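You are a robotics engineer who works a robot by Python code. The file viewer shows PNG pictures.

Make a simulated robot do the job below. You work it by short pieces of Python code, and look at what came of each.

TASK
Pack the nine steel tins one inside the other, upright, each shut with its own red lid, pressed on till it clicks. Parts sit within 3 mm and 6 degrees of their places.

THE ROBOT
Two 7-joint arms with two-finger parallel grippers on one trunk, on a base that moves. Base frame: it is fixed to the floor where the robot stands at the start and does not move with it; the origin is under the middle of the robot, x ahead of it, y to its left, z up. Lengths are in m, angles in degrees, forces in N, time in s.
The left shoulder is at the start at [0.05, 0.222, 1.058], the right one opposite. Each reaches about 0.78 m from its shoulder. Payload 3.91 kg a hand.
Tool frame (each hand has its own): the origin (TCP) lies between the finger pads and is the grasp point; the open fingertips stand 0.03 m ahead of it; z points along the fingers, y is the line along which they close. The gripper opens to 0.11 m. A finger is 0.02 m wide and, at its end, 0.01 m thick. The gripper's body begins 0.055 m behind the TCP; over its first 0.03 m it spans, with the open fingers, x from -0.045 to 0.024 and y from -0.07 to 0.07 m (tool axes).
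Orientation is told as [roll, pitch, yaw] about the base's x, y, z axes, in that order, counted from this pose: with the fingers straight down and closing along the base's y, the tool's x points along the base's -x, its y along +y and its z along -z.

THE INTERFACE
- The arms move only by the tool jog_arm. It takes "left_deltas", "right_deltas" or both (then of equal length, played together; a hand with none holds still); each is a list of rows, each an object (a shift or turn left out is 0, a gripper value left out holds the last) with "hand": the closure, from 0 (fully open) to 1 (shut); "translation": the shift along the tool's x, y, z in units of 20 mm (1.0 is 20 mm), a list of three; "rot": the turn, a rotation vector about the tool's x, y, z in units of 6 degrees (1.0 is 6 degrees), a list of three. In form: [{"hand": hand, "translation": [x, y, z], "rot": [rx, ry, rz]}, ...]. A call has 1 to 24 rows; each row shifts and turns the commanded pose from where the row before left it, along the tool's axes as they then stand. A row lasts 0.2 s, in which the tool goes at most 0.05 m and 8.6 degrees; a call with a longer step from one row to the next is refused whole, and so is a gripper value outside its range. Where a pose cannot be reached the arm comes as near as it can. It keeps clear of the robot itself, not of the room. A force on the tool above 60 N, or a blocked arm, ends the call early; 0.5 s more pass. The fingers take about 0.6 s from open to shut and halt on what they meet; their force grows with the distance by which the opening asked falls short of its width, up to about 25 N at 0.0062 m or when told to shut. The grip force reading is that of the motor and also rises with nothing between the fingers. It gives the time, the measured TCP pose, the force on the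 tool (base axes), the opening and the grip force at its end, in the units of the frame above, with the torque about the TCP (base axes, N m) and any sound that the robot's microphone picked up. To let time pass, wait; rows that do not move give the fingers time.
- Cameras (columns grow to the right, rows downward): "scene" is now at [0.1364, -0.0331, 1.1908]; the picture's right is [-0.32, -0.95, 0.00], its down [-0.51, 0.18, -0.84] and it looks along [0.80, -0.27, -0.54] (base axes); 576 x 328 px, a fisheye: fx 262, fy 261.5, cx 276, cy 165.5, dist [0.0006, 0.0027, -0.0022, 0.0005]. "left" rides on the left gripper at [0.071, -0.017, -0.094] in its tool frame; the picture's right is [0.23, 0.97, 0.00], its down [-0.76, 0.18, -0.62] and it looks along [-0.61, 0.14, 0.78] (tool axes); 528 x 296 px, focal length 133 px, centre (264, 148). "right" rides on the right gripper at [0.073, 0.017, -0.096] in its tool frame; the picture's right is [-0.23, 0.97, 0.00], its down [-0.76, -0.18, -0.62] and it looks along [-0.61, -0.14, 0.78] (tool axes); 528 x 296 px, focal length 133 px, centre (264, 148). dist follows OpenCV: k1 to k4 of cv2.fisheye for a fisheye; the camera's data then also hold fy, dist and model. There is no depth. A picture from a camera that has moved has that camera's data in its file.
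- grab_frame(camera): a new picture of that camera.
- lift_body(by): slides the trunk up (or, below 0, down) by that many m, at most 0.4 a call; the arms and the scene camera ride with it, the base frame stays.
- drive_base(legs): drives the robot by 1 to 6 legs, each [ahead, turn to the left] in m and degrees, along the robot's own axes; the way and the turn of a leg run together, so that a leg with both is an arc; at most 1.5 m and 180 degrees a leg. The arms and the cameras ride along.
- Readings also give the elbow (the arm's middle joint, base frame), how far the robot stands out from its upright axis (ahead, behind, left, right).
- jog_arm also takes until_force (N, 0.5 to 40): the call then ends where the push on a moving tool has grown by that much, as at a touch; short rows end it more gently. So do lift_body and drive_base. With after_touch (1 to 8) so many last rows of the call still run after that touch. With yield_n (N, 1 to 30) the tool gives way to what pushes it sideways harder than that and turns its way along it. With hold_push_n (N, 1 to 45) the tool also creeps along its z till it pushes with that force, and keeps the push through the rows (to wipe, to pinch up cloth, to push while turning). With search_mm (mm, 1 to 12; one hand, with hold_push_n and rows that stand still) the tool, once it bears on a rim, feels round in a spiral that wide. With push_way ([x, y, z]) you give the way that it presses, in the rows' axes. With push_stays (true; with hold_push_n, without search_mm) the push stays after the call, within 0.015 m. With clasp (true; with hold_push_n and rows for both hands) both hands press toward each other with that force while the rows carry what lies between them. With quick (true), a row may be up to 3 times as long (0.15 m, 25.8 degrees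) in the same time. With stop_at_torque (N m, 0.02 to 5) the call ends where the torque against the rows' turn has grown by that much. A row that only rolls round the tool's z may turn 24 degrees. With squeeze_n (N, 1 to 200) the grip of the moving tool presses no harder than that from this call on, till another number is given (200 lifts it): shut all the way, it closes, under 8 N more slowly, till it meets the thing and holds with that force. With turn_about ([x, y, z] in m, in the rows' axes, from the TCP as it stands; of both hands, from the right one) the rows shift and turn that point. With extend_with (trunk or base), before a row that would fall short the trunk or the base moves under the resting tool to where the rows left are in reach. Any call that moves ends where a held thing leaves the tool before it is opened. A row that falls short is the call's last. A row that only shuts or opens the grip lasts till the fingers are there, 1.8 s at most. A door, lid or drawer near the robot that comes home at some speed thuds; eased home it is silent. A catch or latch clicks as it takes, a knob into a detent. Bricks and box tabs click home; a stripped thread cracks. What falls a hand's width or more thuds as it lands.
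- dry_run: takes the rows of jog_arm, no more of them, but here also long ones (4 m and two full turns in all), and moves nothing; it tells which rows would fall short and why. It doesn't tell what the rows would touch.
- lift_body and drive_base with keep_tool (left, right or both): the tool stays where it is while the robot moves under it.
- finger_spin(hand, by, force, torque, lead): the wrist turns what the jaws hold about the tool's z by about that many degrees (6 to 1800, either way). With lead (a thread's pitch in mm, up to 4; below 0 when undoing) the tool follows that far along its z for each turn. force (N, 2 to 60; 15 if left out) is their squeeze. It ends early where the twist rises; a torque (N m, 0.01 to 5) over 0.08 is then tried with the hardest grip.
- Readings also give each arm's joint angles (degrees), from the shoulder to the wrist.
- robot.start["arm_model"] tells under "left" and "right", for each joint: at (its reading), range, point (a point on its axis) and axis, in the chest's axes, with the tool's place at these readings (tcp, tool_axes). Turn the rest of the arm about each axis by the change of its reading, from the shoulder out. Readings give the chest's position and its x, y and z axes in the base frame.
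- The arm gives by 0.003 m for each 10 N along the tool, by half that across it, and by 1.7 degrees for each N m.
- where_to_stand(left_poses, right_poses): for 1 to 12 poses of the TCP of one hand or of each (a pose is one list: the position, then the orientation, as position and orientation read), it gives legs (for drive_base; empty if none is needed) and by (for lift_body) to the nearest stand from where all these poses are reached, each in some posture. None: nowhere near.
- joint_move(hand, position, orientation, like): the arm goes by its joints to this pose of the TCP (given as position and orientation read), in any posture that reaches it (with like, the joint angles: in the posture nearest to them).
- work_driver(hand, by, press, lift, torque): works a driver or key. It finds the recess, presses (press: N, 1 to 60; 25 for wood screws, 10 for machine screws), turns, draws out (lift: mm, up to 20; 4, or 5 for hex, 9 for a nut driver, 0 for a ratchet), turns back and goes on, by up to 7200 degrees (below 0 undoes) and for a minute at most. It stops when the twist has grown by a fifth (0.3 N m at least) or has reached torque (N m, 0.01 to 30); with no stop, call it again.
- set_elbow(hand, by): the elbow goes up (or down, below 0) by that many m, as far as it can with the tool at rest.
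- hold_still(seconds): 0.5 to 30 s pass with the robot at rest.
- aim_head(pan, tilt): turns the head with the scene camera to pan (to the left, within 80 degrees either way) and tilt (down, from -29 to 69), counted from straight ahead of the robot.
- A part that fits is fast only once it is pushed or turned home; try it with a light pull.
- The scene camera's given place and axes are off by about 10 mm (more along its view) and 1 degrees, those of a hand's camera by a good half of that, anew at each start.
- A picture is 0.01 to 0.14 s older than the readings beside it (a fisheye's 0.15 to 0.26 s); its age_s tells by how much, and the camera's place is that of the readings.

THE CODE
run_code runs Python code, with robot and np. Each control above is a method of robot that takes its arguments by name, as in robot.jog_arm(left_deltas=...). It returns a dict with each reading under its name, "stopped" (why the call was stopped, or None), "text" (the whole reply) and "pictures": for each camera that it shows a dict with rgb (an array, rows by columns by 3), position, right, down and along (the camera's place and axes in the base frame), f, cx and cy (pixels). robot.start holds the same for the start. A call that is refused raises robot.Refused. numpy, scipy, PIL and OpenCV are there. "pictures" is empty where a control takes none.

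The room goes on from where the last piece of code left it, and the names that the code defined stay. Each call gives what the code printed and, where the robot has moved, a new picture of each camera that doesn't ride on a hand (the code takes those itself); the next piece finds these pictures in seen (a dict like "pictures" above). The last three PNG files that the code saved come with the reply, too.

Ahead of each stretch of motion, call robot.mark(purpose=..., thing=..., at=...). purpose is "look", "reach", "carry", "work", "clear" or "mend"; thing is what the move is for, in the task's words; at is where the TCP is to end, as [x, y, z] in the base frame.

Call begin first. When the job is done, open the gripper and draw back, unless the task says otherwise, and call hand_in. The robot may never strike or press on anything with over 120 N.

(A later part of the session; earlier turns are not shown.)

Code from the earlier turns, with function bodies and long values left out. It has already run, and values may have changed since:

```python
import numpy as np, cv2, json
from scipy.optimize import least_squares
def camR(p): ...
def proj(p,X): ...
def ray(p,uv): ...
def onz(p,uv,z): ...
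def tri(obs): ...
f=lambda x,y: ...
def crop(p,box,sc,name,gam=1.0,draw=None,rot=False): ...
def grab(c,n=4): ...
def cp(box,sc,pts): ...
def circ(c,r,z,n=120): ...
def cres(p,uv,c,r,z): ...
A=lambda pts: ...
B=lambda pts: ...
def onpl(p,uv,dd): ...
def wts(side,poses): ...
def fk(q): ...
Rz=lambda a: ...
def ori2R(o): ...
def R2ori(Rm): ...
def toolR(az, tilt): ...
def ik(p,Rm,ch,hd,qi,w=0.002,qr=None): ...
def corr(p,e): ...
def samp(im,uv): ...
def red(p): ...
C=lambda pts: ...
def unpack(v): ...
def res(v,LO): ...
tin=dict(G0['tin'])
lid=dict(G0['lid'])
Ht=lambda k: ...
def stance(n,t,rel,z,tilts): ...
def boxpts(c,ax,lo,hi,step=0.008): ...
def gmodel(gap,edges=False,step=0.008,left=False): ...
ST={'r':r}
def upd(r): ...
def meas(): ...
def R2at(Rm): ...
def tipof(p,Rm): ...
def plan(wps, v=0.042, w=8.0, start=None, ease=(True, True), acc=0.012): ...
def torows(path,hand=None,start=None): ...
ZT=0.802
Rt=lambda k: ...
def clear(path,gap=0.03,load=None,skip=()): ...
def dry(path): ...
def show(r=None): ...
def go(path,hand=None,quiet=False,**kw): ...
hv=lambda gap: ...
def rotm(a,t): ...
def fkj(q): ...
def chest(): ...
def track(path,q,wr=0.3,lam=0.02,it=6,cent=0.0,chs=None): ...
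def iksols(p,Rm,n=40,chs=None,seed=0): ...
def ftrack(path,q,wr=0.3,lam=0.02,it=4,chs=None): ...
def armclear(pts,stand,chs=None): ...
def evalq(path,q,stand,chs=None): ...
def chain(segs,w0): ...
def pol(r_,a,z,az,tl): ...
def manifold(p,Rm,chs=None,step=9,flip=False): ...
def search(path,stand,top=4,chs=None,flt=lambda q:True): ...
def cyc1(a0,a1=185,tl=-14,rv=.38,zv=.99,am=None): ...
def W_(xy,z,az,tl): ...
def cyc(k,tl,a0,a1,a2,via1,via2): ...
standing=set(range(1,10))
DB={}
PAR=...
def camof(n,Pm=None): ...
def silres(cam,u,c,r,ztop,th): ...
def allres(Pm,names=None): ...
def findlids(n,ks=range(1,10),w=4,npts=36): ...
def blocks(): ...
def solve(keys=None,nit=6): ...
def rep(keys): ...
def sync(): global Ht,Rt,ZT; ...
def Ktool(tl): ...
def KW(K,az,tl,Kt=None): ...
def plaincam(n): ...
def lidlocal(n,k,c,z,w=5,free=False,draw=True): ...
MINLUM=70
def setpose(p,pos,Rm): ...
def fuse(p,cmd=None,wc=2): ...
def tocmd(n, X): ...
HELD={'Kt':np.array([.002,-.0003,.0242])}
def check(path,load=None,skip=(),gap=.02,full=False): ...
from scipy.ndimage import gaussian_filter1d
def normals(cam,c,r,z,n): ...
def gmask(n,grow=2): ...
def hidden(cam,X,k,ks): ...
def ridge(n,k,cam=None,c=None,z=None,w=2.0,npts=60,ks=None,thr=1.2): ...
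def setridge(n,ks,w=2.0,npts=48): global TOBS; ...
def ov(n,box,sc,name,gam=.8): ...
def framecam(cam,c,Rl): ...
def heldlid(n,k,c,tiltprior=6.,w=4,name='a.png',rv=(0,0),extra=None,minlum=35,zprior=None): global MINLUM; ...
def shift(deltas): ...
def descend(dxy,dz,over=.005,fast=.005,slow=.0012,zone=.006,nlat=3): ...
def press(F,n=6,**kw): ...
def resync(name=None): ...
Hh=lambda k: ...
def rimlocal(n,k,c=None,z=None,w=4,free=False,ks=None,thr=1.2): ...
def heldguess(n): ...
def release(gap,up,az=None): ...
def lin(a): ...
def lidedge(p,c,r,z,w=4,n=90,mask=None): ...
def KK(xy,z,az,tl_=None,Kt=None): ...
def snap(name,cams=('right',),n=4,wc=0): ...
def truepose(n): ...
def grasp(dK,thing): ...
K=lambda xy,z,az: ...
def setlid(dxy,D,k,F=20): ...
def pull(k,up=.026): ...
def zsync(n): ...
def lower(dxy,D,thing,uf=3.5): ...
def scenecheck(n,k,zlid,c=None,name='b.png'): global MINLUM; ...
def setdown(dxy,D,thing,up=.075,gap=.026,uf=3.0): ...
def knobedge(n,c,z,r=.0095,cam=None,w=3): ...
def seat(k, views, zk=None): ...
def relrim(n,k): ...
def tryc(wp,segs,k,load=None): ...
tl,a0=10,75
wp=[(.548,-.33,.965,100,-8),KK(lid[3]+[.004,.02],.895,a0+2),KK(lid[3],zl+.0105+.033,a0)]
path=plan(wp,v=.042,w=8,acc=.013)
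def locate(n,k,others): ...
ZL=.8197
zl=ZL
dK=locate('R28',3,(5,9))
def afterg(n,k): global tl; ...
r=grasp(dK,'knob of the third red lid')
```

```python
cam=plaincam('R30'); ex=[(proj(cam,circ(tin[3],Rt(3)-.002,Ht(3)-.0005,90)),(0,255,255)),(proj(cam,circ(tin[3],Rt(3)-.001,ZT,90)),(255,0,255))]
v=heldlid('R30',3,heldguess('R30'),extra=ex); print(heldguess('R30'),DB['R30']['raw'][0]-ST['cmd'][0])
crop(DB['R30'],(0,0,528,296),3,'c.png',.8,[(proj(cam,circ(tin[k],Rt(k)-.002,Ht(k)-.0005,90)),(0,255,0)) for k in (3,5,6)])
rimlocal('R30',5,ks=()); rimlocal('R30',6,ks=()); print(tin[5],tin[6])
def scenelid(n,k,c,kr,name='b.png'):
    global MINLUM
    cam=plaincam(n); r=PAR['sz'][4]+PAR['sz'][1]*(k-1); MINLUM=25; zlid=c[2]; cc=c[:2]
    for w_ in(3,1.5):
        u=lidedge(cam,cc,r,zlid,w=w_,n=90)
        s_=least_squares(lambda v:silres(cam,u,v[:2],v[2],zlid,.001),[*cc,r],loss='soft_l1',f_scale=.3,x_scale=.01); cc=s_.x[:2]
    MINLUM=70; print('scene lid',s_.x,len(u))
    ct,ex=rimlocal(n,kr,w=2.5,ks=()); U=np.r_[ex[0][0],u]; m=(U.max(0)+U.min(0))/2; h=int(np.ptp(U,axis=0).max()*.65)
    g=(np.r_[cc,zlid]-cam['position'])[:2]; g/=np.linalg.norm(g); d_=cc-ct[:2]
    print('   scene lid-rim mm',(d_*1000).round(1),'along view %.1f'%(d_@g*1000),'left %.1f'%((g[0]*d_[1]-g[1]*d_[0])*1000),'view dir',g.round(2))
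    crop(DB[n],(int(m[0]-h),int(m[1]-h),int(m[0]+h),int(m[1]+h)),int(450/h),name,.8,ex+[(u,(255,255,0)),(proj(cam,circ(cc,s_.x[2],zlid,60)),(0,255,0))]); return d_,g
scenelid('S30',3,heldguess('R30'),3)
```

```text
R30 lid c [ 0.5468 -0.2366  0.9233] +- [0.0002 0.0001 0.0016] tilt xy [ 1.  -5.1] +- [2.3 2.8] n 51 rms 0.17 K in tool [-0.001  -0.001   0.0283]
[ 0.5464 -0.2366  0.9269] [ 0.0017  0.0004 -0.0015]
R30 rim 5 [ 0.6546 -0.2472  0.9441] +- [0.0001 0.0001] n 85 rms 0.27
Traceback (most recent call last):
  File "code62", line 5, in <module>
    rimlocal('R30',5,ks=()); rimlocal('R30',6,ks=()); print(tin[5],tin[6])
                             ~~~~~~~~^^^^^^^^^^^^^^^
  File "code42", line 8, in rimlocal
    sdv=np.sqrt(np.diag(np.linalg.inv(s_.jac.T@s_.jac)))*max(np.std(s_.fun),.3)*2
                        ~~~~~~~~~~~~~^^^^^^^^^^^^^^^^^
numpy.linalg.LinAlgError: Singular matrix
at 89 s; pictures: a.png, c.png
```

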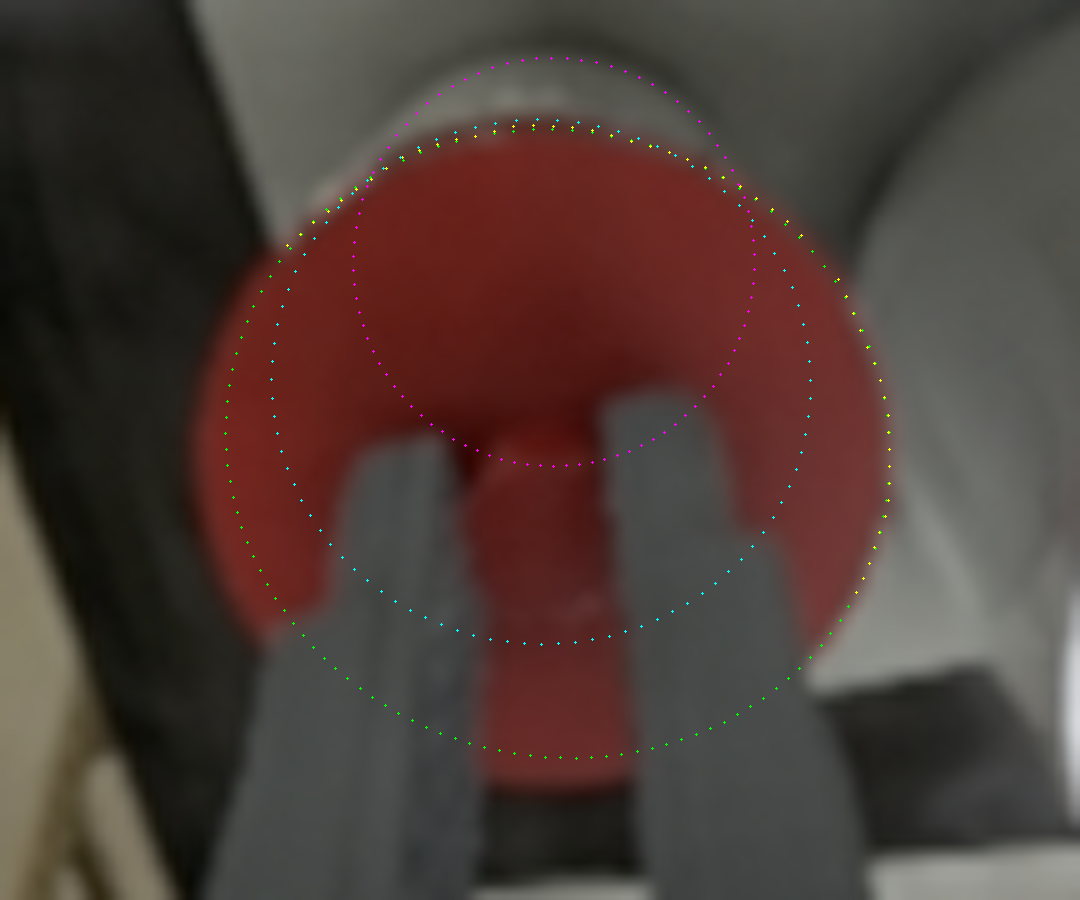

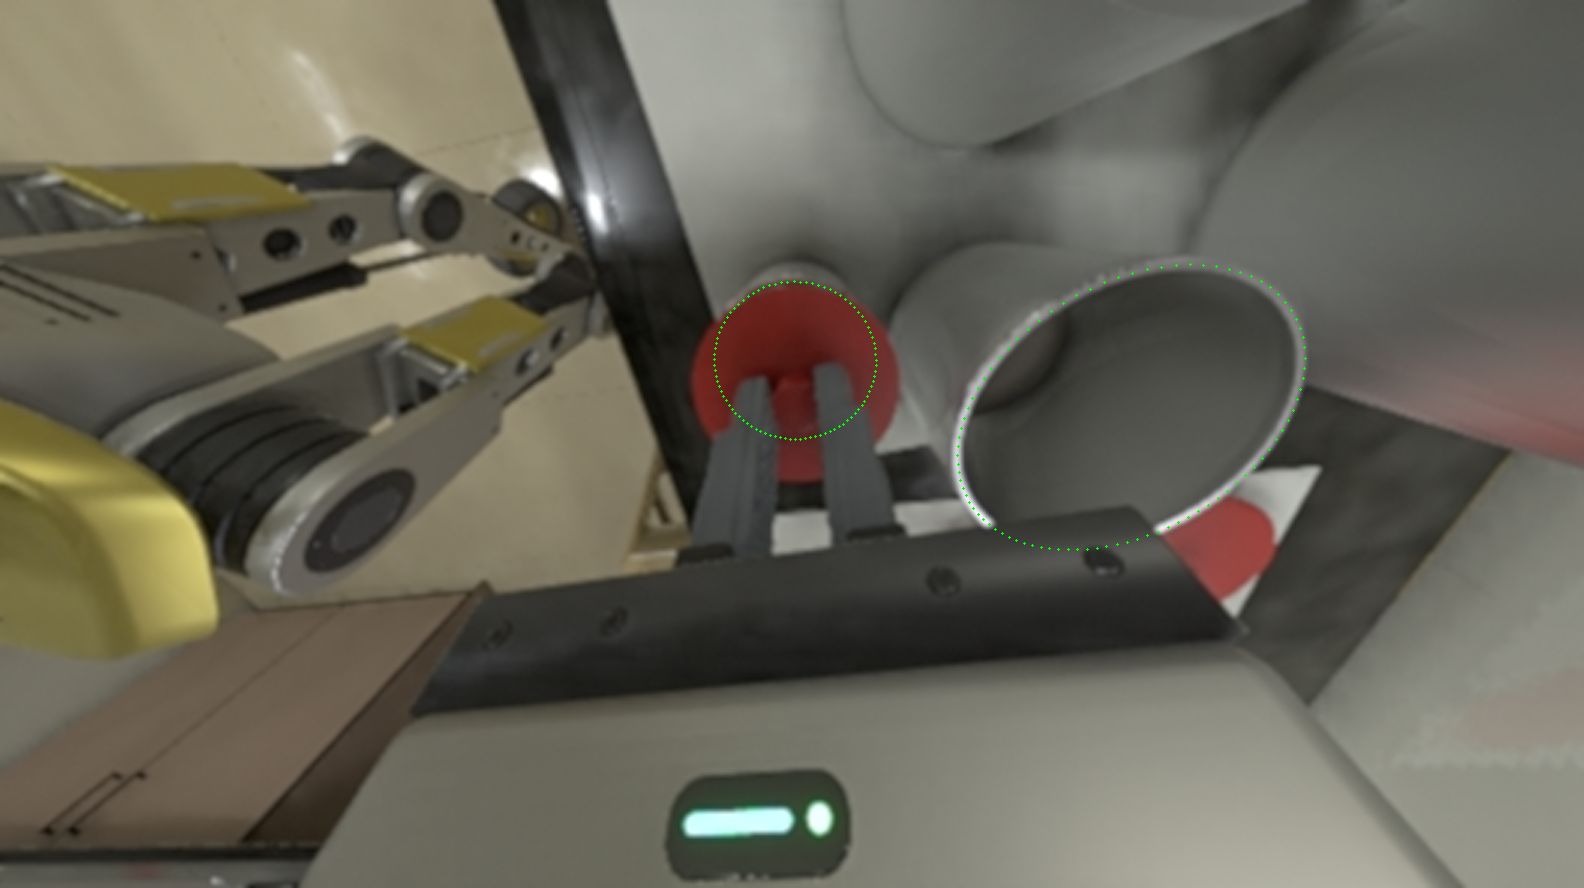

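```python
def rimlocal(n,k,c=None,z=None,w=4,free=False,ks=None,thr=1.2):
    cam=plaincam(n); c=np.array(tin[k] if c is None else c[:2]); z=Ht(k)-.0005 if z is None else z; r=Rt(k)-PAR['bead'][0]
    for w_ in(w,2.5,2):
        u=ridge(n,k,cam,c,z,w=w_,npts=120,ks=ks,thr=thr)
        if len(u)<5: print(n,'rim',k,'NOT SEEN'); return np.r_[c,z],[(proj(cam,circ(c,r,z,90)),(0,255,255))]
        s_=least_squares(lambda v:cres(cam,u,v[:2],r,v[2] if free else z),np.r_[c,z] if free else c,loss='soft_l1',f_scale=.4,x_scale=.01); c=s_.x[:2]
        if free: z=s_.x[2]
    sdv=np.sqrt(np.diag(np.linalg.pinv(s_.jac.T@s_.jac)))*max(np.std(s_.fun),.3)*2
    print(n,'rim',k,np.r_[c,z],'+-',sdv.round(4),'n',len(u),'rms %.2f'%np.std(s_.fun)); return np.r_[c,z],[(proj(cam,circ(c,r,z,90)),(0,255,255)),(u,(255,0,255))]
def scenelid(n,k,c,kr,name='b.png'):
    global MINLUM
    cam=plaincam(n); r=PAR['sz'][4]+PAR['sz'][1]*(k-1); MINLUM=15; zlid=c[2]; cc=c[:2]
    for w_ in(3,1.5):
        u=lidedge(cam,cc,r,zlid,w=w_,n=90)
        s_=least_squares(lambda v:silres(cam,u,v[:2],v[2],zlid,.001),[*cc,r],loss='soft_l1',f_scale=.3,x_scale=.01); cc=s_.x[:2]
    MINLUM=70; print('scene lid',s_.x,len(u))
    ct,ex=rimlocal(n,kr,w=2.5,ks=()); U=np.r_[ex[0][0],u]; m=(U.max(0)+U.min(0))/2; h=int(np.ptp(U,axis=0).max()*.65)
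    g=(np.r_[cc,zlid]-cam['position'])[:2]; g/=np.linalg.norm(g); d_=cc-ct[:2]
    print('   scene lid-rim mm',(d_*1000).round(1),'along view %.1f'%(d_@g*1000),'left %.1f'%((g[0]*d_[1]-g[1]*d_[0])*1000),'view dir',g.round(2))
    crop(DB[n],(int(m[0]-h),int(m[1]-h),int(m[0]+h),int(m[1]+h)),int(450/h),name,.8,ex+[(u,(255,255,0)),(proj(cam,circ(cc,s_.x[2],zlid,60)),(0,255,0))]); return d_,g
scenelid('S30',3,heldguess('R30'),3); heldlid('R30',3,heldguess('R30'),minlum=5,name=None)
for a2 in (90,60):
    wp=[K(tin[3]+[-.005,.005],.96,100),(.50,-.10,1.0,(100+a2)/2,tl),K(tin[4]+[-.02,-.04],1.035,a2),K(tin[4],1.025,a2),K(tin[4],Ht(3)+.015,a2)]
    e=check(plan(wp,v=.04))
```

```text
scene lid [ 0.5483 -0.2396  0.039 ] 67
S30 rim 3 [ 0.544  -0.2365  0.8934] +- [0.0004 0.0004] n 34 rms 0.24
   scene lid-rim mm [ 4.4 -3.1] along view 4.7 left -2.5 view dir [ 0.99 -0.14]
R30 lid c [ 0.5464 -0.236   0.9292] +- [0.0001 0.0001 0.0002] tilt xy [-1.3  2.2] +- [0.6 0.7] n 80 rms 0.25 K in tool [0.0009 0.0001 0.0226]
n 16 err 0.0341 marg 0.0 (12, 1) arm 0.106 ('cab', 5) qend [-66, 147, 33, 92, -68, 36, 9] dq 33.0 | {'tin4': (-0.017, 'fin', 15)} | every row is in reach
n 16 err 0.0378 marg 0.0 (10, 2) arm 0.107 ('cab', 5) qend [-66, 147, 35, 95, -78, 39, 48] dq 34.0 | {'tin4': (-0.017, 'fin', 15)} | every row is in reach
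at 89 s; pictures: scene, b.png
```

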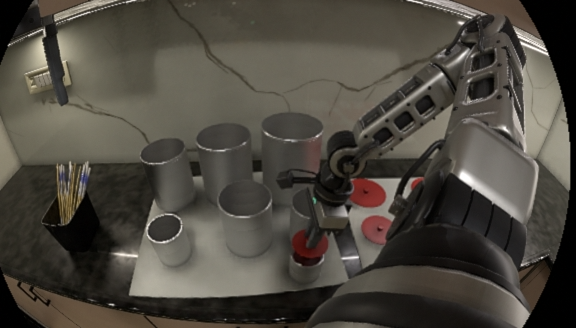

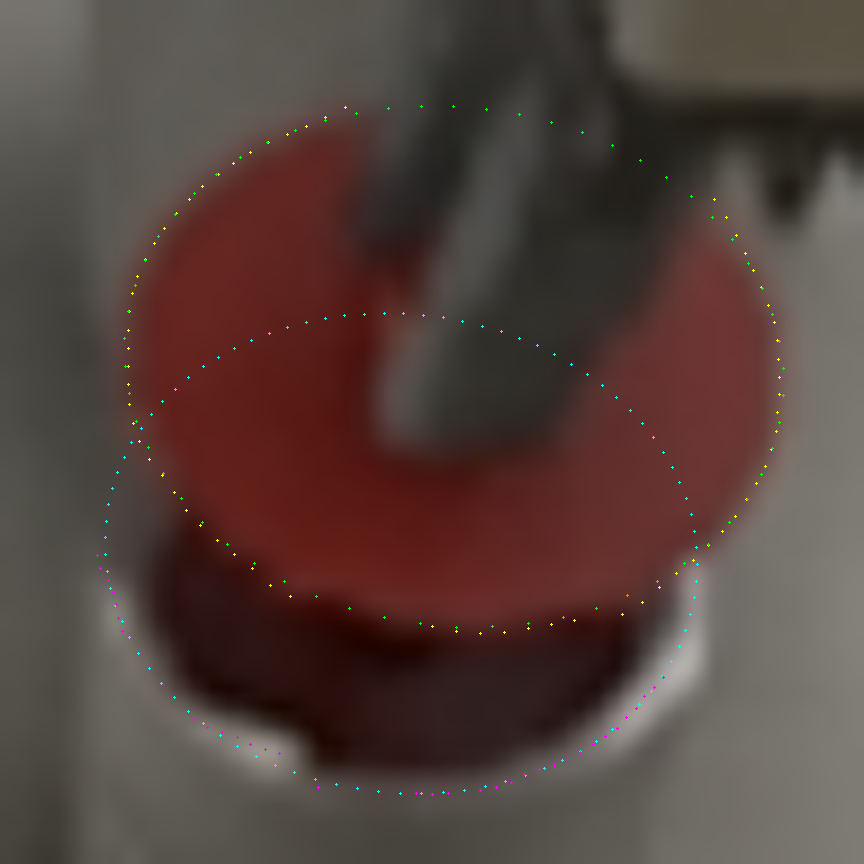

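```python
robot.mark(purpose='carry',thing='third red lid to the third tin (elbow out for the next reach)',at=ST['cmd'][0].tolist())
r=upd(robot.set_elbow(hand='right',by=-0.115)); show(); print(r['text'].split('time:')[0])
snap('31',('right','scene')); print(heldguess('R31'),DB['R31']['raw'][0]-ST['cmd'][0]); rimlocal('R31',5,ks=())
cam=plaincam('R31'); ex=[(proj(cam,circ(tin[3],Rt(3)-.002,Ht(3)-.0005,90)),(0,255,255)),(proj(cam,circ(tin[3],Rt(3)-.001,ZT,90)),(255,0,255))]
v=heldlid('R31',3,heldguess('R31'),minlum=5,extra=ex); scenelid('S31',3,heldguess('R31')+[0,0,.001],3)
wp=[K(tin[3]+[-.005,.005],.96,100),(.50,-.10,1.0,95,tl),K(tin[4]+[-.02,-.04],1.035,90),K(tin[4],1.025,90),K(tin[4],Ht(3)+.015,90)]
e=check(plan(wp,v=.04))
```

```text
t 91.5 stop: None | tip [ 0.5473 -0.2355  0.9338] az/tilt [99.9 10.5] roll -0.2 | dcmd [ 2.4  0.2 -0.1] | F [-0.4, 0.8, -0.5] T [0.0, -0.02, 0.03] gap 0.0163 gf 25.2
   q [78.5, 110.5, -102.4, 135.2, -100.7, 61.0, -17.0] elb [0.5065, -0.5436, 1.2464] chest [0.0968, -0.2422, 1.235]

[ 0.5462 -0.2369  0.927 ] [ 0.0016  0.0001 -0.0015]
R31 rim 5 [ 0.6544 -0.2473  0.9441] +- [0.0001 0.0001] n 84 rms 0.28
R31 lid c [ 0.5463 -0.2364  0.9293] +- [0.0001 0.0001 0.0002] tilt xy [-1.1  2.3] +- [0.6 0.7] n 80 rms 0.25 K in tool [0.0007 0.0001 0.0226]
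scene lid [ 0.5458 -0.237   0.0387] 66
S31 rim 3 [ 0.5427 -0.2366  0.8934] +- [0.0005 0.0004] n 22 rms 0.22
   scene lid-rim mm [ 3.1 -0.3] along view 3.1 left 0.1 view dir [ 0.99 -0.13]
n 16 err 0.0 marg 3.7 (2, 4) arm 0.122 ('tin6', 15) qend [78, 41, -93, 83, -100, 68, 11] dq 10.0 | {'tin4': (-0.017, 'fin', 15)} | every row is in reach
at 92 s; pictures: scene, a.png, b.png
```

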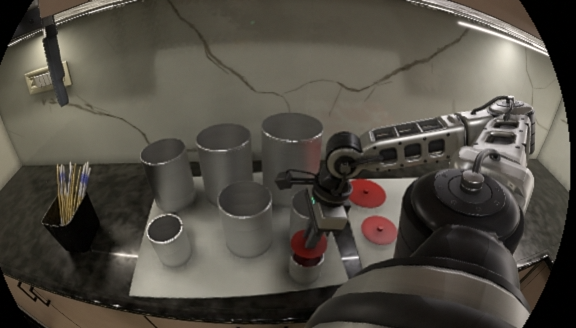

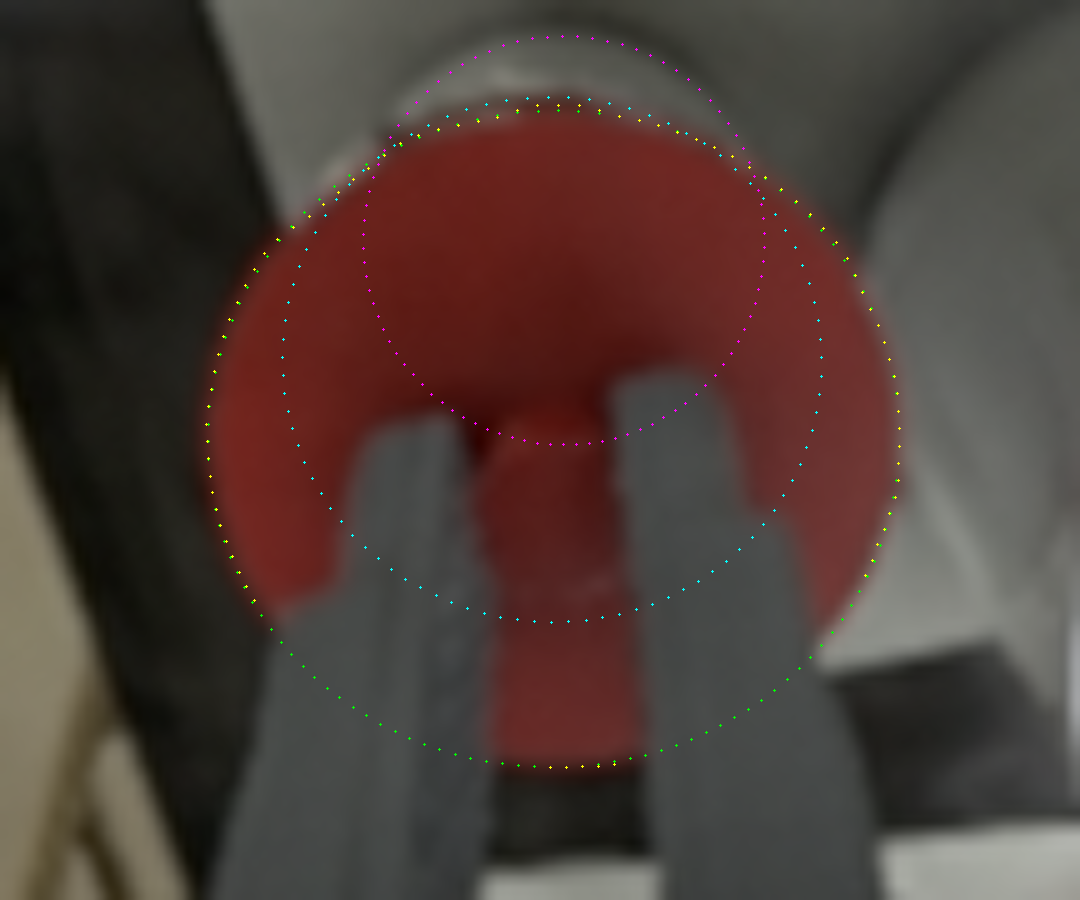

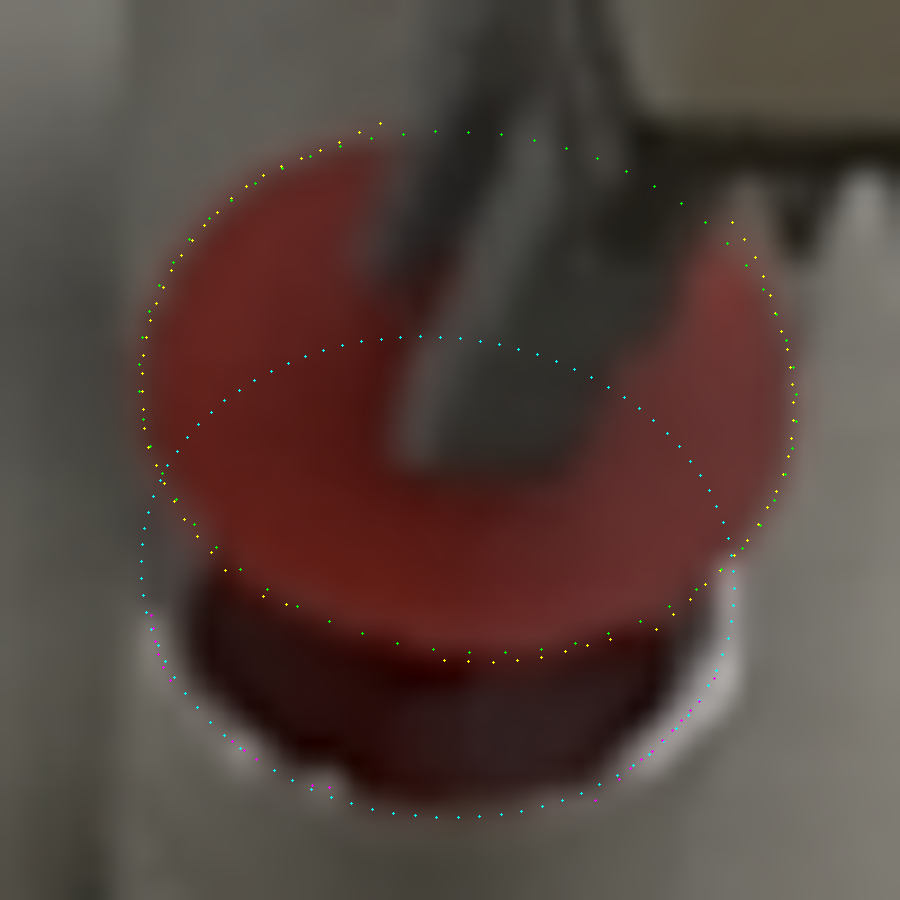

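```python
r=setlid([-.0025,.0002],.0315,3)
if r.get('heard')=='snap':
    r=pull(3); snap('32',('right','scene')); print(DB['R32']['raw'][0]-ST['cmd'][0]); v=heldlid('R32',3,heldguess('R32'),minlum=5); crop(DB['S32'],(275,215,340,285),12,'b.png',.8)
```

```text
t 93.5 stop: None | tip [ 0.5439 -0.2353  0.9022] az/tilt [99.9 10.5] roll -0.1 | dcmd [ 1.5  0.2 -0.7] | F [1.0, -0.3, 2.1] T [-0.03, -0.01, -0.02] gap 0.0163 gf 25.3
   q [77.3, 107.5, -108.4, 133.5, -106.6, 55.5, -14.0] elb [0.5208, -0.5341, 1.2432] chest [0.0977, -0.2416, 1.2344]
    {"right joints allow a turn about the tool's z of": [190.0, -160.0]}
down 0.0316 of 0.0315
t 94.9 stop: None | tip [ 0.5437 -0.2343  0.9002] az/tilt [100.2  10.6] roll 0.2 | dcmd [0. 0. 0.] | F [3.0, -4.2, 19.7] T [-0.04, -0.06, -0.02] gap 0.0165 gf 25.0
   q [77.0, 107.3, -108.6, 133.4, -107.1, 54.9, -13.8] elb [0.5213, -0.5335, 1.2446] chest [0.0965, -0.2413, 1.2331]
    {'left_mean force': [-0.1, -0.03, -0.06], 'right_mean force': [2.31, -2.53, 16.17], "right joints allow a turn about the tool's z of": [190.0, -160.0], 'heard': 'snap'}
moved [-0.3  1.  -2. ]

total down 0.0336
t 96.4 stop: None | tip [ 0.5425 -0.2364  0.9198] az/tilt [100.   10.4] roll -0.1 | dcmd [ 0.1 -0.8 -0.5] | F [0.9, 0.1, -0.5] T [-0.02, -0.02, -0.03] gap 0.0165 gf 25.2
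   q [77.6, 109.5, -104.7, 135.3, -103.5, 58.6, -15.2] elb [0.5114, -0.5424, 1.2487] chest [0.0978, -0.2417, 1.234]
    {'left_mean force': [0.06, 0.4, 0.34], 'right_mean force': [0.02, -0.02, -1.95], "right joints allow a turn about the tool's z of": [190.0, -150.0]}
[ 0.0002 -0.0008 -0.0014]
R32 lid c [ 0.5426 -0.2373  0.9164] +- [0.0001 0.0001 0.0003] tilt xy [0.4 2.9] +- [0.6 0.7] n 78 rms 0.25 K in tool [0.0003 0.0003 0.0219]
at 96 s; pictures: scene, a.png, b.png
```

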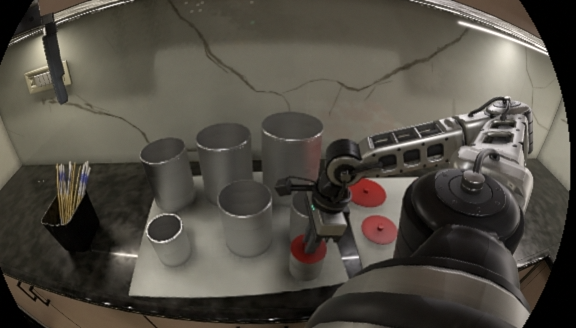

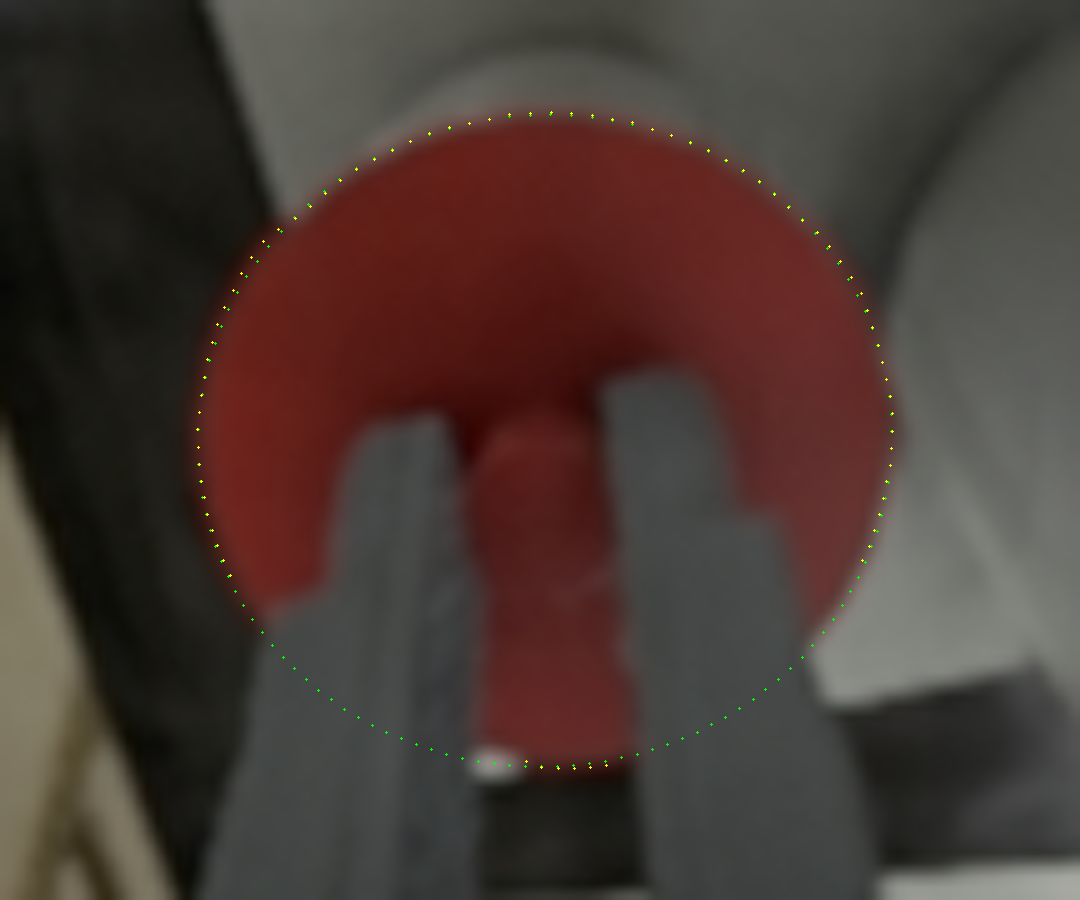

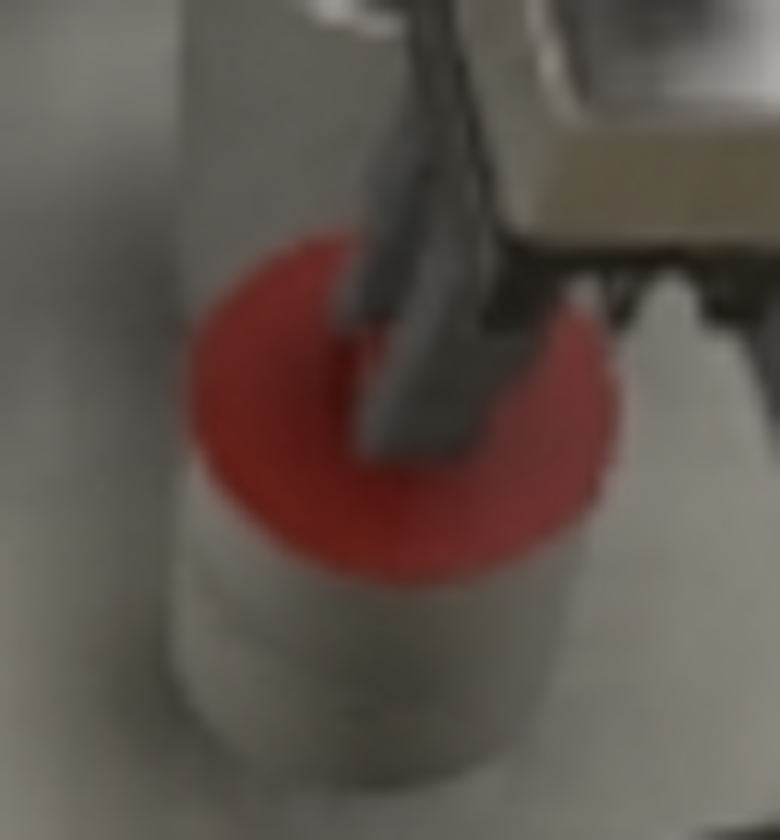

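```python
zsync('R32'); standing.discard(3); tl=9.9
def still(path,n=2): return path+[path[-1]]*n
def carry(wp,k,thing,skip,v=.034,w=7,acc=.009,minc=.019,loadh=None):
    load=(Rt(k),(Hh(k)+.008) if loadh is None else loadh)
    path=plan(wp,v=v,w=w,acc=acc); e=check(path,load=load); cl=clear(path,.02,load)
    if min([x[0] for n_,x in cl.items() if n_ not in skip]+[1])>minc and e['ac'][0]>.03 and 'every' in dry(path):
        robot.mark(purpose='carry',thing=thing,at=path[-1][0].tolist()); go(still(path) if len(path)!=23 and len(path)!=24 else still(path,24-len(path))); return True
    print('NOT MOVED'); return False
zK=Ht(4)+.012+Hh(3)+.002+.0105
wp=[K([.515,-.19],.955,99),K([.495,-.09],1.0,96),K([.52,.03],zK+.012,92),K(tin[4],zK,90)]
if carry(wp,3,'three shut tins into the fourth tin',('tin4','table')):
    snap('33',('right','scene')); ct,ex=rimlocal('R33',4,ks=()); v=heldlid('R33',3,heldguess('R33'),minlum=5,extra=ex); print(heldguess('R33'),DB['R33']['raw'][0]-ST['cmd'][0])
    scenelid('S33',3,heldguess('R33'),4)
```

```text
n 15 err 0.0 marg 3.9 (3, 4) arm 0.159 ('tin5', 0) qend [90, 44, -90, 87, -92, 80, 12] dq 8.0 | {'tin4': (0.011, 'load', 14), 'tin5': (0.026, 'load', 0)} | every row is in reach
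t 99.9 stop: None | tip [0.5559 0.0976 1.0187] az/tilt [90.4 10.2] roll -0.1 | dcmd [-1.6 -1.   1.6] | F [-0.1, 0.1, -1.5] T [0.0, 0.01, -0.01] gap 0.0165 gf 24.8
   q [89.4, 43.8, -89.4, 87.7, -92.4, 80.1, 11.5] elb [0.5942, -0.2266, 1.2336] chest [0.097, -0.2418, 1.2371]
    {'left_mean force': [-0.09, 0.07, 0.19], 'right_mean force': [0.57, 0.12, -1.69], "right joints allow a turn about the tool's z of": [160.0, -180.0]}
R33 rim 4 [0.5552 0.097  0.9188] +- [0.0005 0.0003] n 15 rms 0.24
R33 lid c [0.5561 0.0962 1.0124] +- [0.0001 0.0001 0.0003] tilt xy [-0.6  2.8] +- [0.6 0.8] n 79 rms 0.27 K in tool [-0.0005  0.0002  0.0254]
[0.556  0.0965 1.0131] [-0.0011 -0.001   0.0014]
scene lid [0.5571 0.0962 0.0393] 74
S33 rim 4 [0.5557 0.0969 0.9188] +- [0.0005 0.0005] n 65 rms 0.39
   scene lid-rim mm [ 1.3 -0.8] along view 0.6 left -1.4 view dir [0.77 0.64]
at 100 s; pictures: scene, a.png, b.png
```

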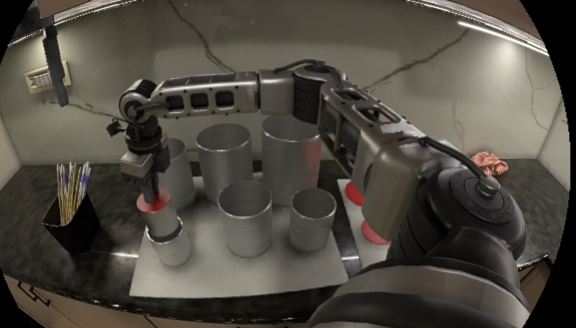

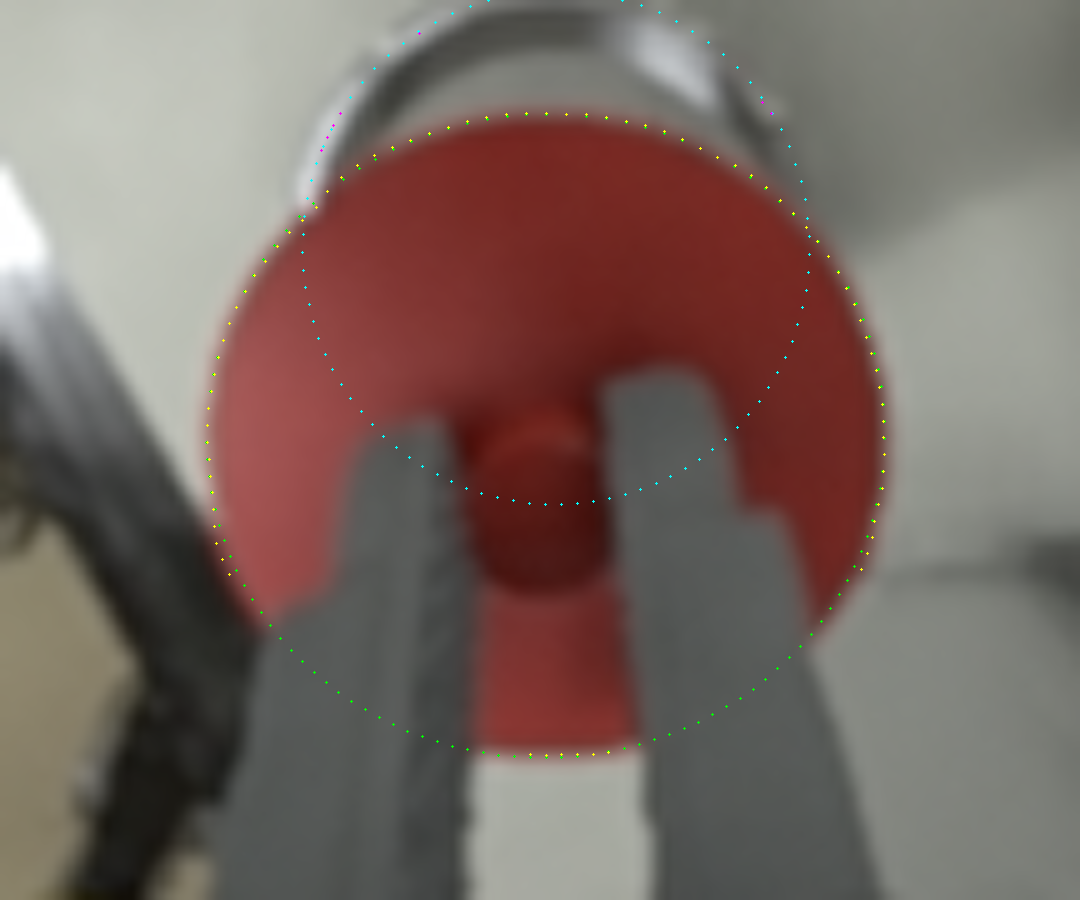

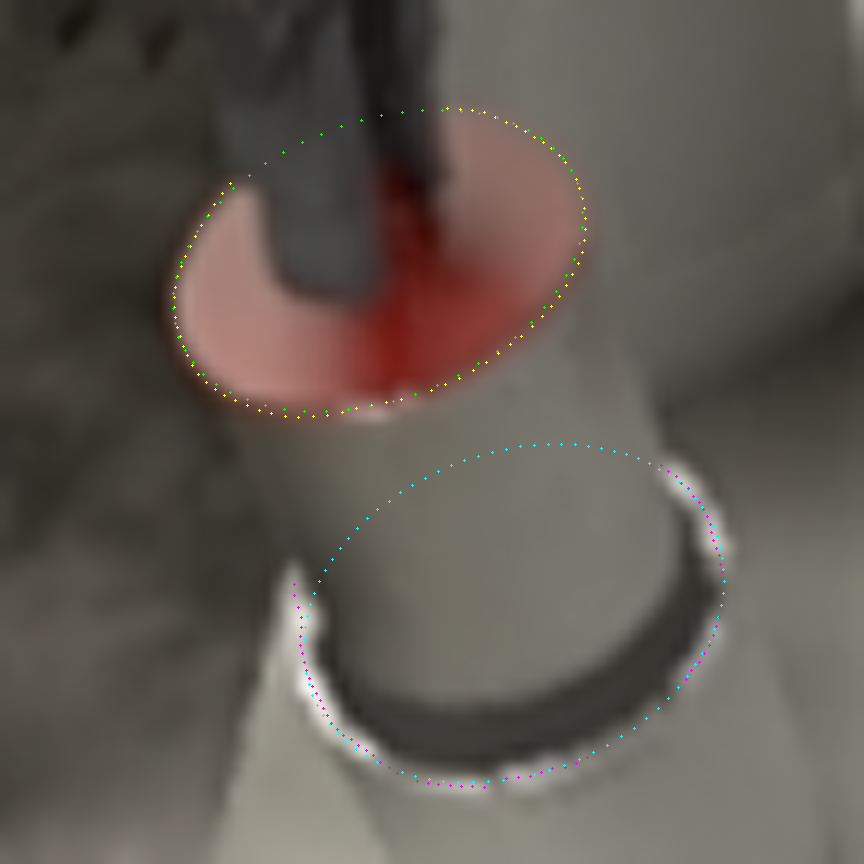

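```python
def botedge(n,k,c,z,w=3,half=75):
    cam=plaincam(n); lum=np.log(DB[n]['rgb'].mean(2)+25)*60; c=np.array(c[:2]); r=Rt(k)-.0012
    for w_ in(w,1.5):
        X,U,N,ok=normals(cam,c,r,z,120); g_=cam['position'][:2]-c; dist=np.linalg.norm(g_); cs=((X[:,:2]-c)@g_)/r/dist
        ok&=cs>max(np.cos(np.radians(half)),r/dist+.1); s=np.arange(-w_-1,w_+1.01,.25); pr=samp(lum,U[:,None]+N[:,None]*s[None,:,None]); u=[]
        for i in np.where(ok)[0]:
            g=-gaussian_filter1d(pr[i],2,order=1); j=4+np.argmax(g[4:-4])
            if g[j]>.5 and 4<j<len(s)-5: u.append(U[i]+N[i]*s[j])
        if len(u)<6: print(n,'bottom not seen'); return None,[]
        u=np.array(u); s_=least_squares(lambda v:cres(cam,u,v,r,z),c,loss='soft_l1',f_scale=.3,x_scale=.01); c=s_.x
    print(n,'bottom',c,len(u),'rms %.2f'%np.std(s_.fun),'view',(-g_/dist).round(2)); return c,[(u,(255,128,0))]
g=heldguess('R33')
for n in('R33','S33'): botedge(n,3,g,g[2]-Hh(3)-.001)
```

```text
R33 bottom [0.5581 0.0968] 19 rms 0.51 view [-0.25 -0.97]
S33 bottom [0.5553 0.0946] 50 rms 0.21 view [0.77 0.64]
at 100 s; pictures: none, as the robot has not moved
```

```python
def lower(dxy,D,thing,vmax=.012):
    zs=[];z=0;st=.004
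    while z<D-1e-9:
        z=min(D,z+min(st,max(.002,(D-z)*.5))); zs.append(z); st=min(vmax,st+.003)
    path=shift([np.r_[np.array(dxy)*min(1,(i+1)/2),-z] for i,z in enumerate(zs)])
    robot.mark(purpose='carry',thing=thing,at=(path[-1][0]-[0,0,.004]).tolist()); return go(still(path))
Zfin=lambda k:ZT+.0035+Hh(k)+.0027
def inside(n,k,scene=True):
    g=heldguess('R'+n); ct,ex=rimlocal('R'+n,k+1,ks=())
    try:
        v=heldlid('R'+n,k,g,minlum=5,tiltprior=.3,zprior=.0003,extra=ex,w=2.5)
    except Exception as e_: v=g; print('lid fit failed')
    print('   hand: guess-rim',((g-ct)*1000).round(1),'fit-rim',((v[:3]-ct)*1000).round(1),'z above final %.4f'%(g[2]-Zfin(k)))
    if scene:
        try: scenelid('S'+n,k,g,k+1)
        except Exception as e_: print('scene failed')
    return g-ct
r=lower([-.001,.0007],g[2]-Zfin(3)-.004,'three shut tins into the fourth tin'); snap('34',('right','scene')); d_=inside('34',3)
```

```text
t 103.0 stop: None | tip [0.5551 0.0993 0.909 ] az/tilt [90.3 10.4] roll -0.1 | dcmd [-1.4 -0.1  0.8] | F [-0.3, 0.4, -2.2] T [0.02, 0.0, 0.01] gap 0.0165 gf 24.5
   q [79.3, 41.3, -94.7, 83.4, -98.8, 67.4, 11.2] elb [0.5888, -0.2169, 1.1881] chest [0.097, -0.2417, 1.2373]
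    {'left_mean force': [-0.08, -0.13, 0.29], 'right_mean force': [-0.18, 0.12, -1.97], "right joints allow a turn about the tool's z of": [160.0, -180.0]}
R34 rim 4 [0.5557 0.0971 0.9188] +- [0.0002 0.0002] n 37 rms 0.28
R34 lid c [0.5548 0.0986 0.9034] +- [0.0001 0.0001 0.0002] tilt xy [-2.3 -0.1] +- [0.6 0.3] n 80 rms 0.20 K in tool [ 0.0003 -0.0006  0.0249]
   hand: guess-rim [ -0.7   1.4 -15.4] fit-rim [ -0.9   1.5 -15.4] z above final 0.0033
scene lid [0.563  0.1037 0.0372] 64
S34 rim 4 [0.5567 0.0984 0.9188] +- [0.0005 0.0005] n 46 rms 0.16
   scene lid-rim mm [6.3 5.3] along view 8.3 left 0.0 view dir [0.77 0.64]
at 103 s; pictures: scene, a.png, b.png
```

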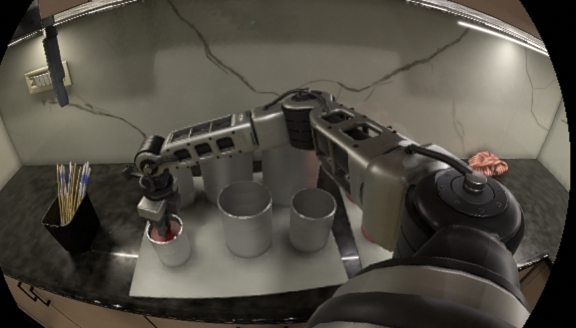

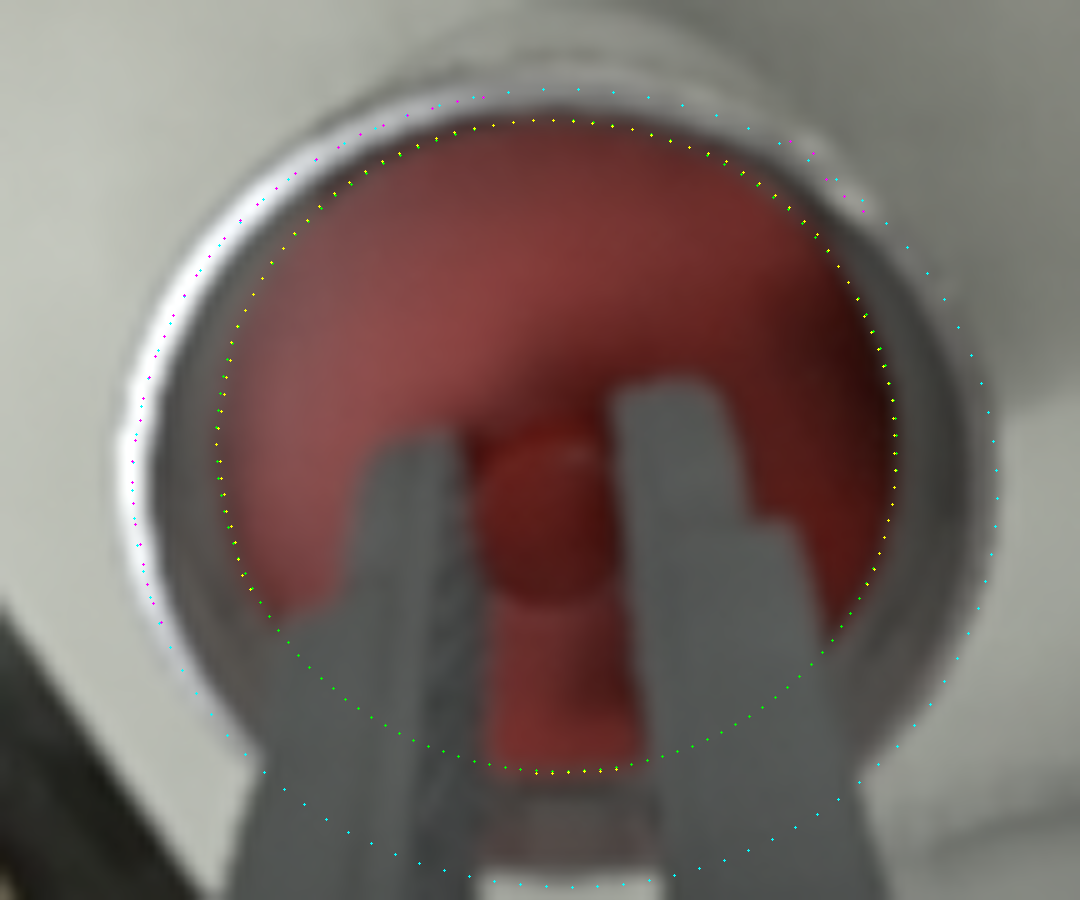

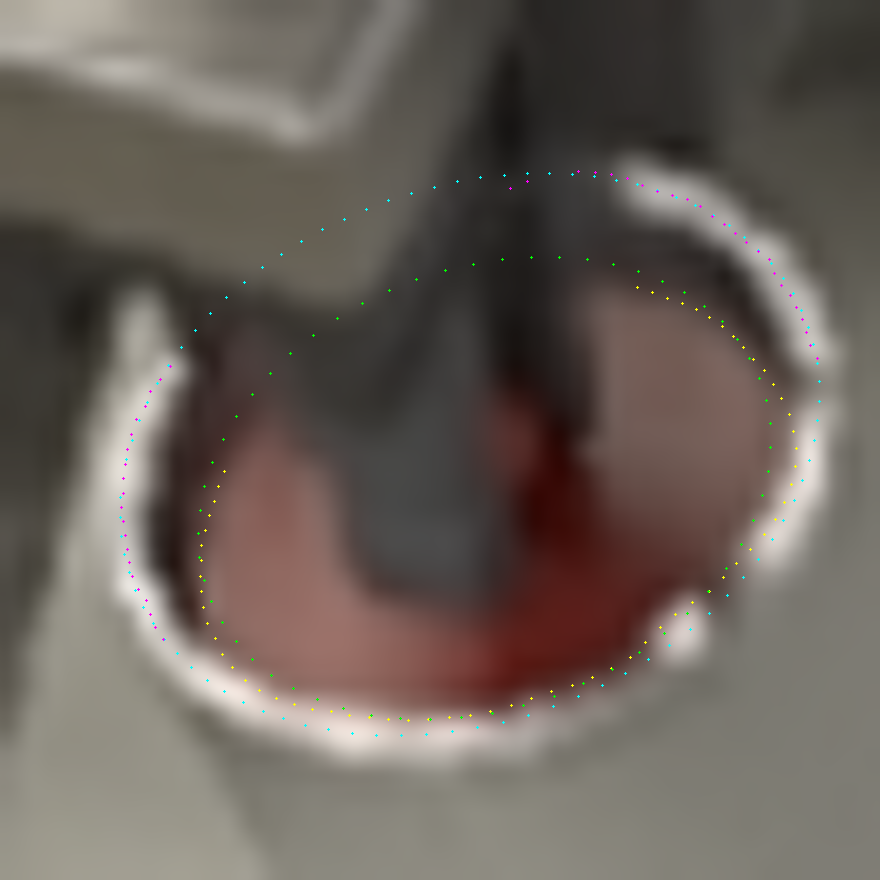

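```python
def setdown(dxy,D,thing,up=.06,gap=.028,uf=2.5):
    pre=ST['cmd']; z0=meas()[0][2]; dxy=np.array(dxy,float)
    path=shift([[*dxy,-.0005]]+[[*dxy,-z] for z in np.arange(.0017,D+.008,.0012)])
    robot.mark(purpose='carry',thing=thing,at=(pre[0]+[*dxy,-D]).tolist())
    r=go(path,until_force=uf); dn=z0-meas()[0][2]; print('down %.4f of %.4f'%(dn,D))
    ST['cmd']=(np.r_[pre[0][:2]+dxy,pre[0][2]-dn],pre[1])
    if not r['stopped'] or abs(dn-D)>.005: print('CHECK'); return False
    return True
def release(gap,up,thing):
    robot.mark(purpose='clear',thing=thing,at=(ST['cmd'][0]+[0,0,up]).tolist())
    zs=[z for z in(.004,.012,.024,.038,.052,.066,.08) if z<up-.004]+[up,up]
    path=shift([[0,0,z] for z in zs]); rows=[{'hand':hv(gap)}]+torows(path)
    r=upd(robot.jog_arm(right_deltas=rows)); ST['cmd']=path[-1][:2]; show(); return r
if setdown([.0006,-.001],.0033,'three shut tins in the fourth tin'):
    snap('35'); d_=inside('35',3,scene=False); print(ST['r']['right_contact_force'])
    if np.linalg.norm(d_[:2])<.0019:
        release(.03,.055,'three shut tins in the fourth tin'); snap('36',('right','scene')); off=seat(3,['R36','S36'],zk=Zfin(3)+.012)
```

```text
t 105.0 stop: stopped in row 7 (right hand): the force on the tool changed by as much as was asked; the commanded pose now lies on the row's line, as far along as the tool got | tip [0.555  0.0975 0.9049] az/tilt [90.3 10.4] roll -0.0 | dcmd [0. 0. 0.] | F [-0.1, -0.4, 0.2] T [0.08, 0.03, -0.01] gap 0.0165 gf 24.5
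   q [78.8, 41.5, -94.8, 83.5, -99.2, 66.8, 11.3] elb [0.5915, -0.2196, 1.1894] chest [0.0969, -0.2418, 1.2373]
    {"right joints allow a turn about the tool's z of": [160.0, -180.0], 'stopped in row 7 (right hand)': "the force on the tool changed by as much as was asked; the commanded pose now lies on the row's line, as far along as the tool got"}
down 0.0041 of 0.0033
R35 rim 4 [0.5556 0.0964 0.9188] +- [0.0002 0.0001] n 40 rms 0.22
R35 lid c [0.555  0.0962 0.8991] +- [0.0001 0.0001 0.0002] tilt xy [-2.7  0.2] +- [0.7 0.3] n 71 rms 0.23 K in tool [ 0.0004 -0.0005  0.025 ]
   hand: guess-rim [ -0.5  -0.3 -19.6] fit-rim [ -0.6  -0.1 -19.7] z above final -0.0010
[-0.1, -0.4, 0.2]
t 106.8 stop: None | tip [0.5566 0.0969 0.9608] az/tilt [90.3 10.5] roll 0.0 | dcmd [-0.6 -1.6  1.7] | F [0.9, -0.2, -0.2] T [-0.04, -0.01, -0.02] gap 0.0301 gf 0.1
   q [83.9, 43.3, -92.2, 86.8, -96.1, 73.3, 11.7] elb [0.5934, -0.2287, 1.2087] chest [0.0968, -0.2418, 1.2373]
    {"right joints allow a turn about the tool's z of": [160.0, -180.0]}
R36 rim 4 [0.556  0.0963 0.9188] +- [0.0002 0.0002] n 41 rms 0.20
    R36 offset mm [-0.7 -0.2] knob r 0.0091 48 view slope [0.09 0.29]
S36 rim 4 [0.5568 0.0984 0.9188] +- [0.0004 0.0004] n 59 rms 0.21
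    S36 offset mm [-0.6 -0.7] knob r 0.0079 48 view slope [-0.75 -0.63]
   crossed offset mm [-0.6 -0.4 -0.2]
at 107 s; pictures: scene, a.png
```

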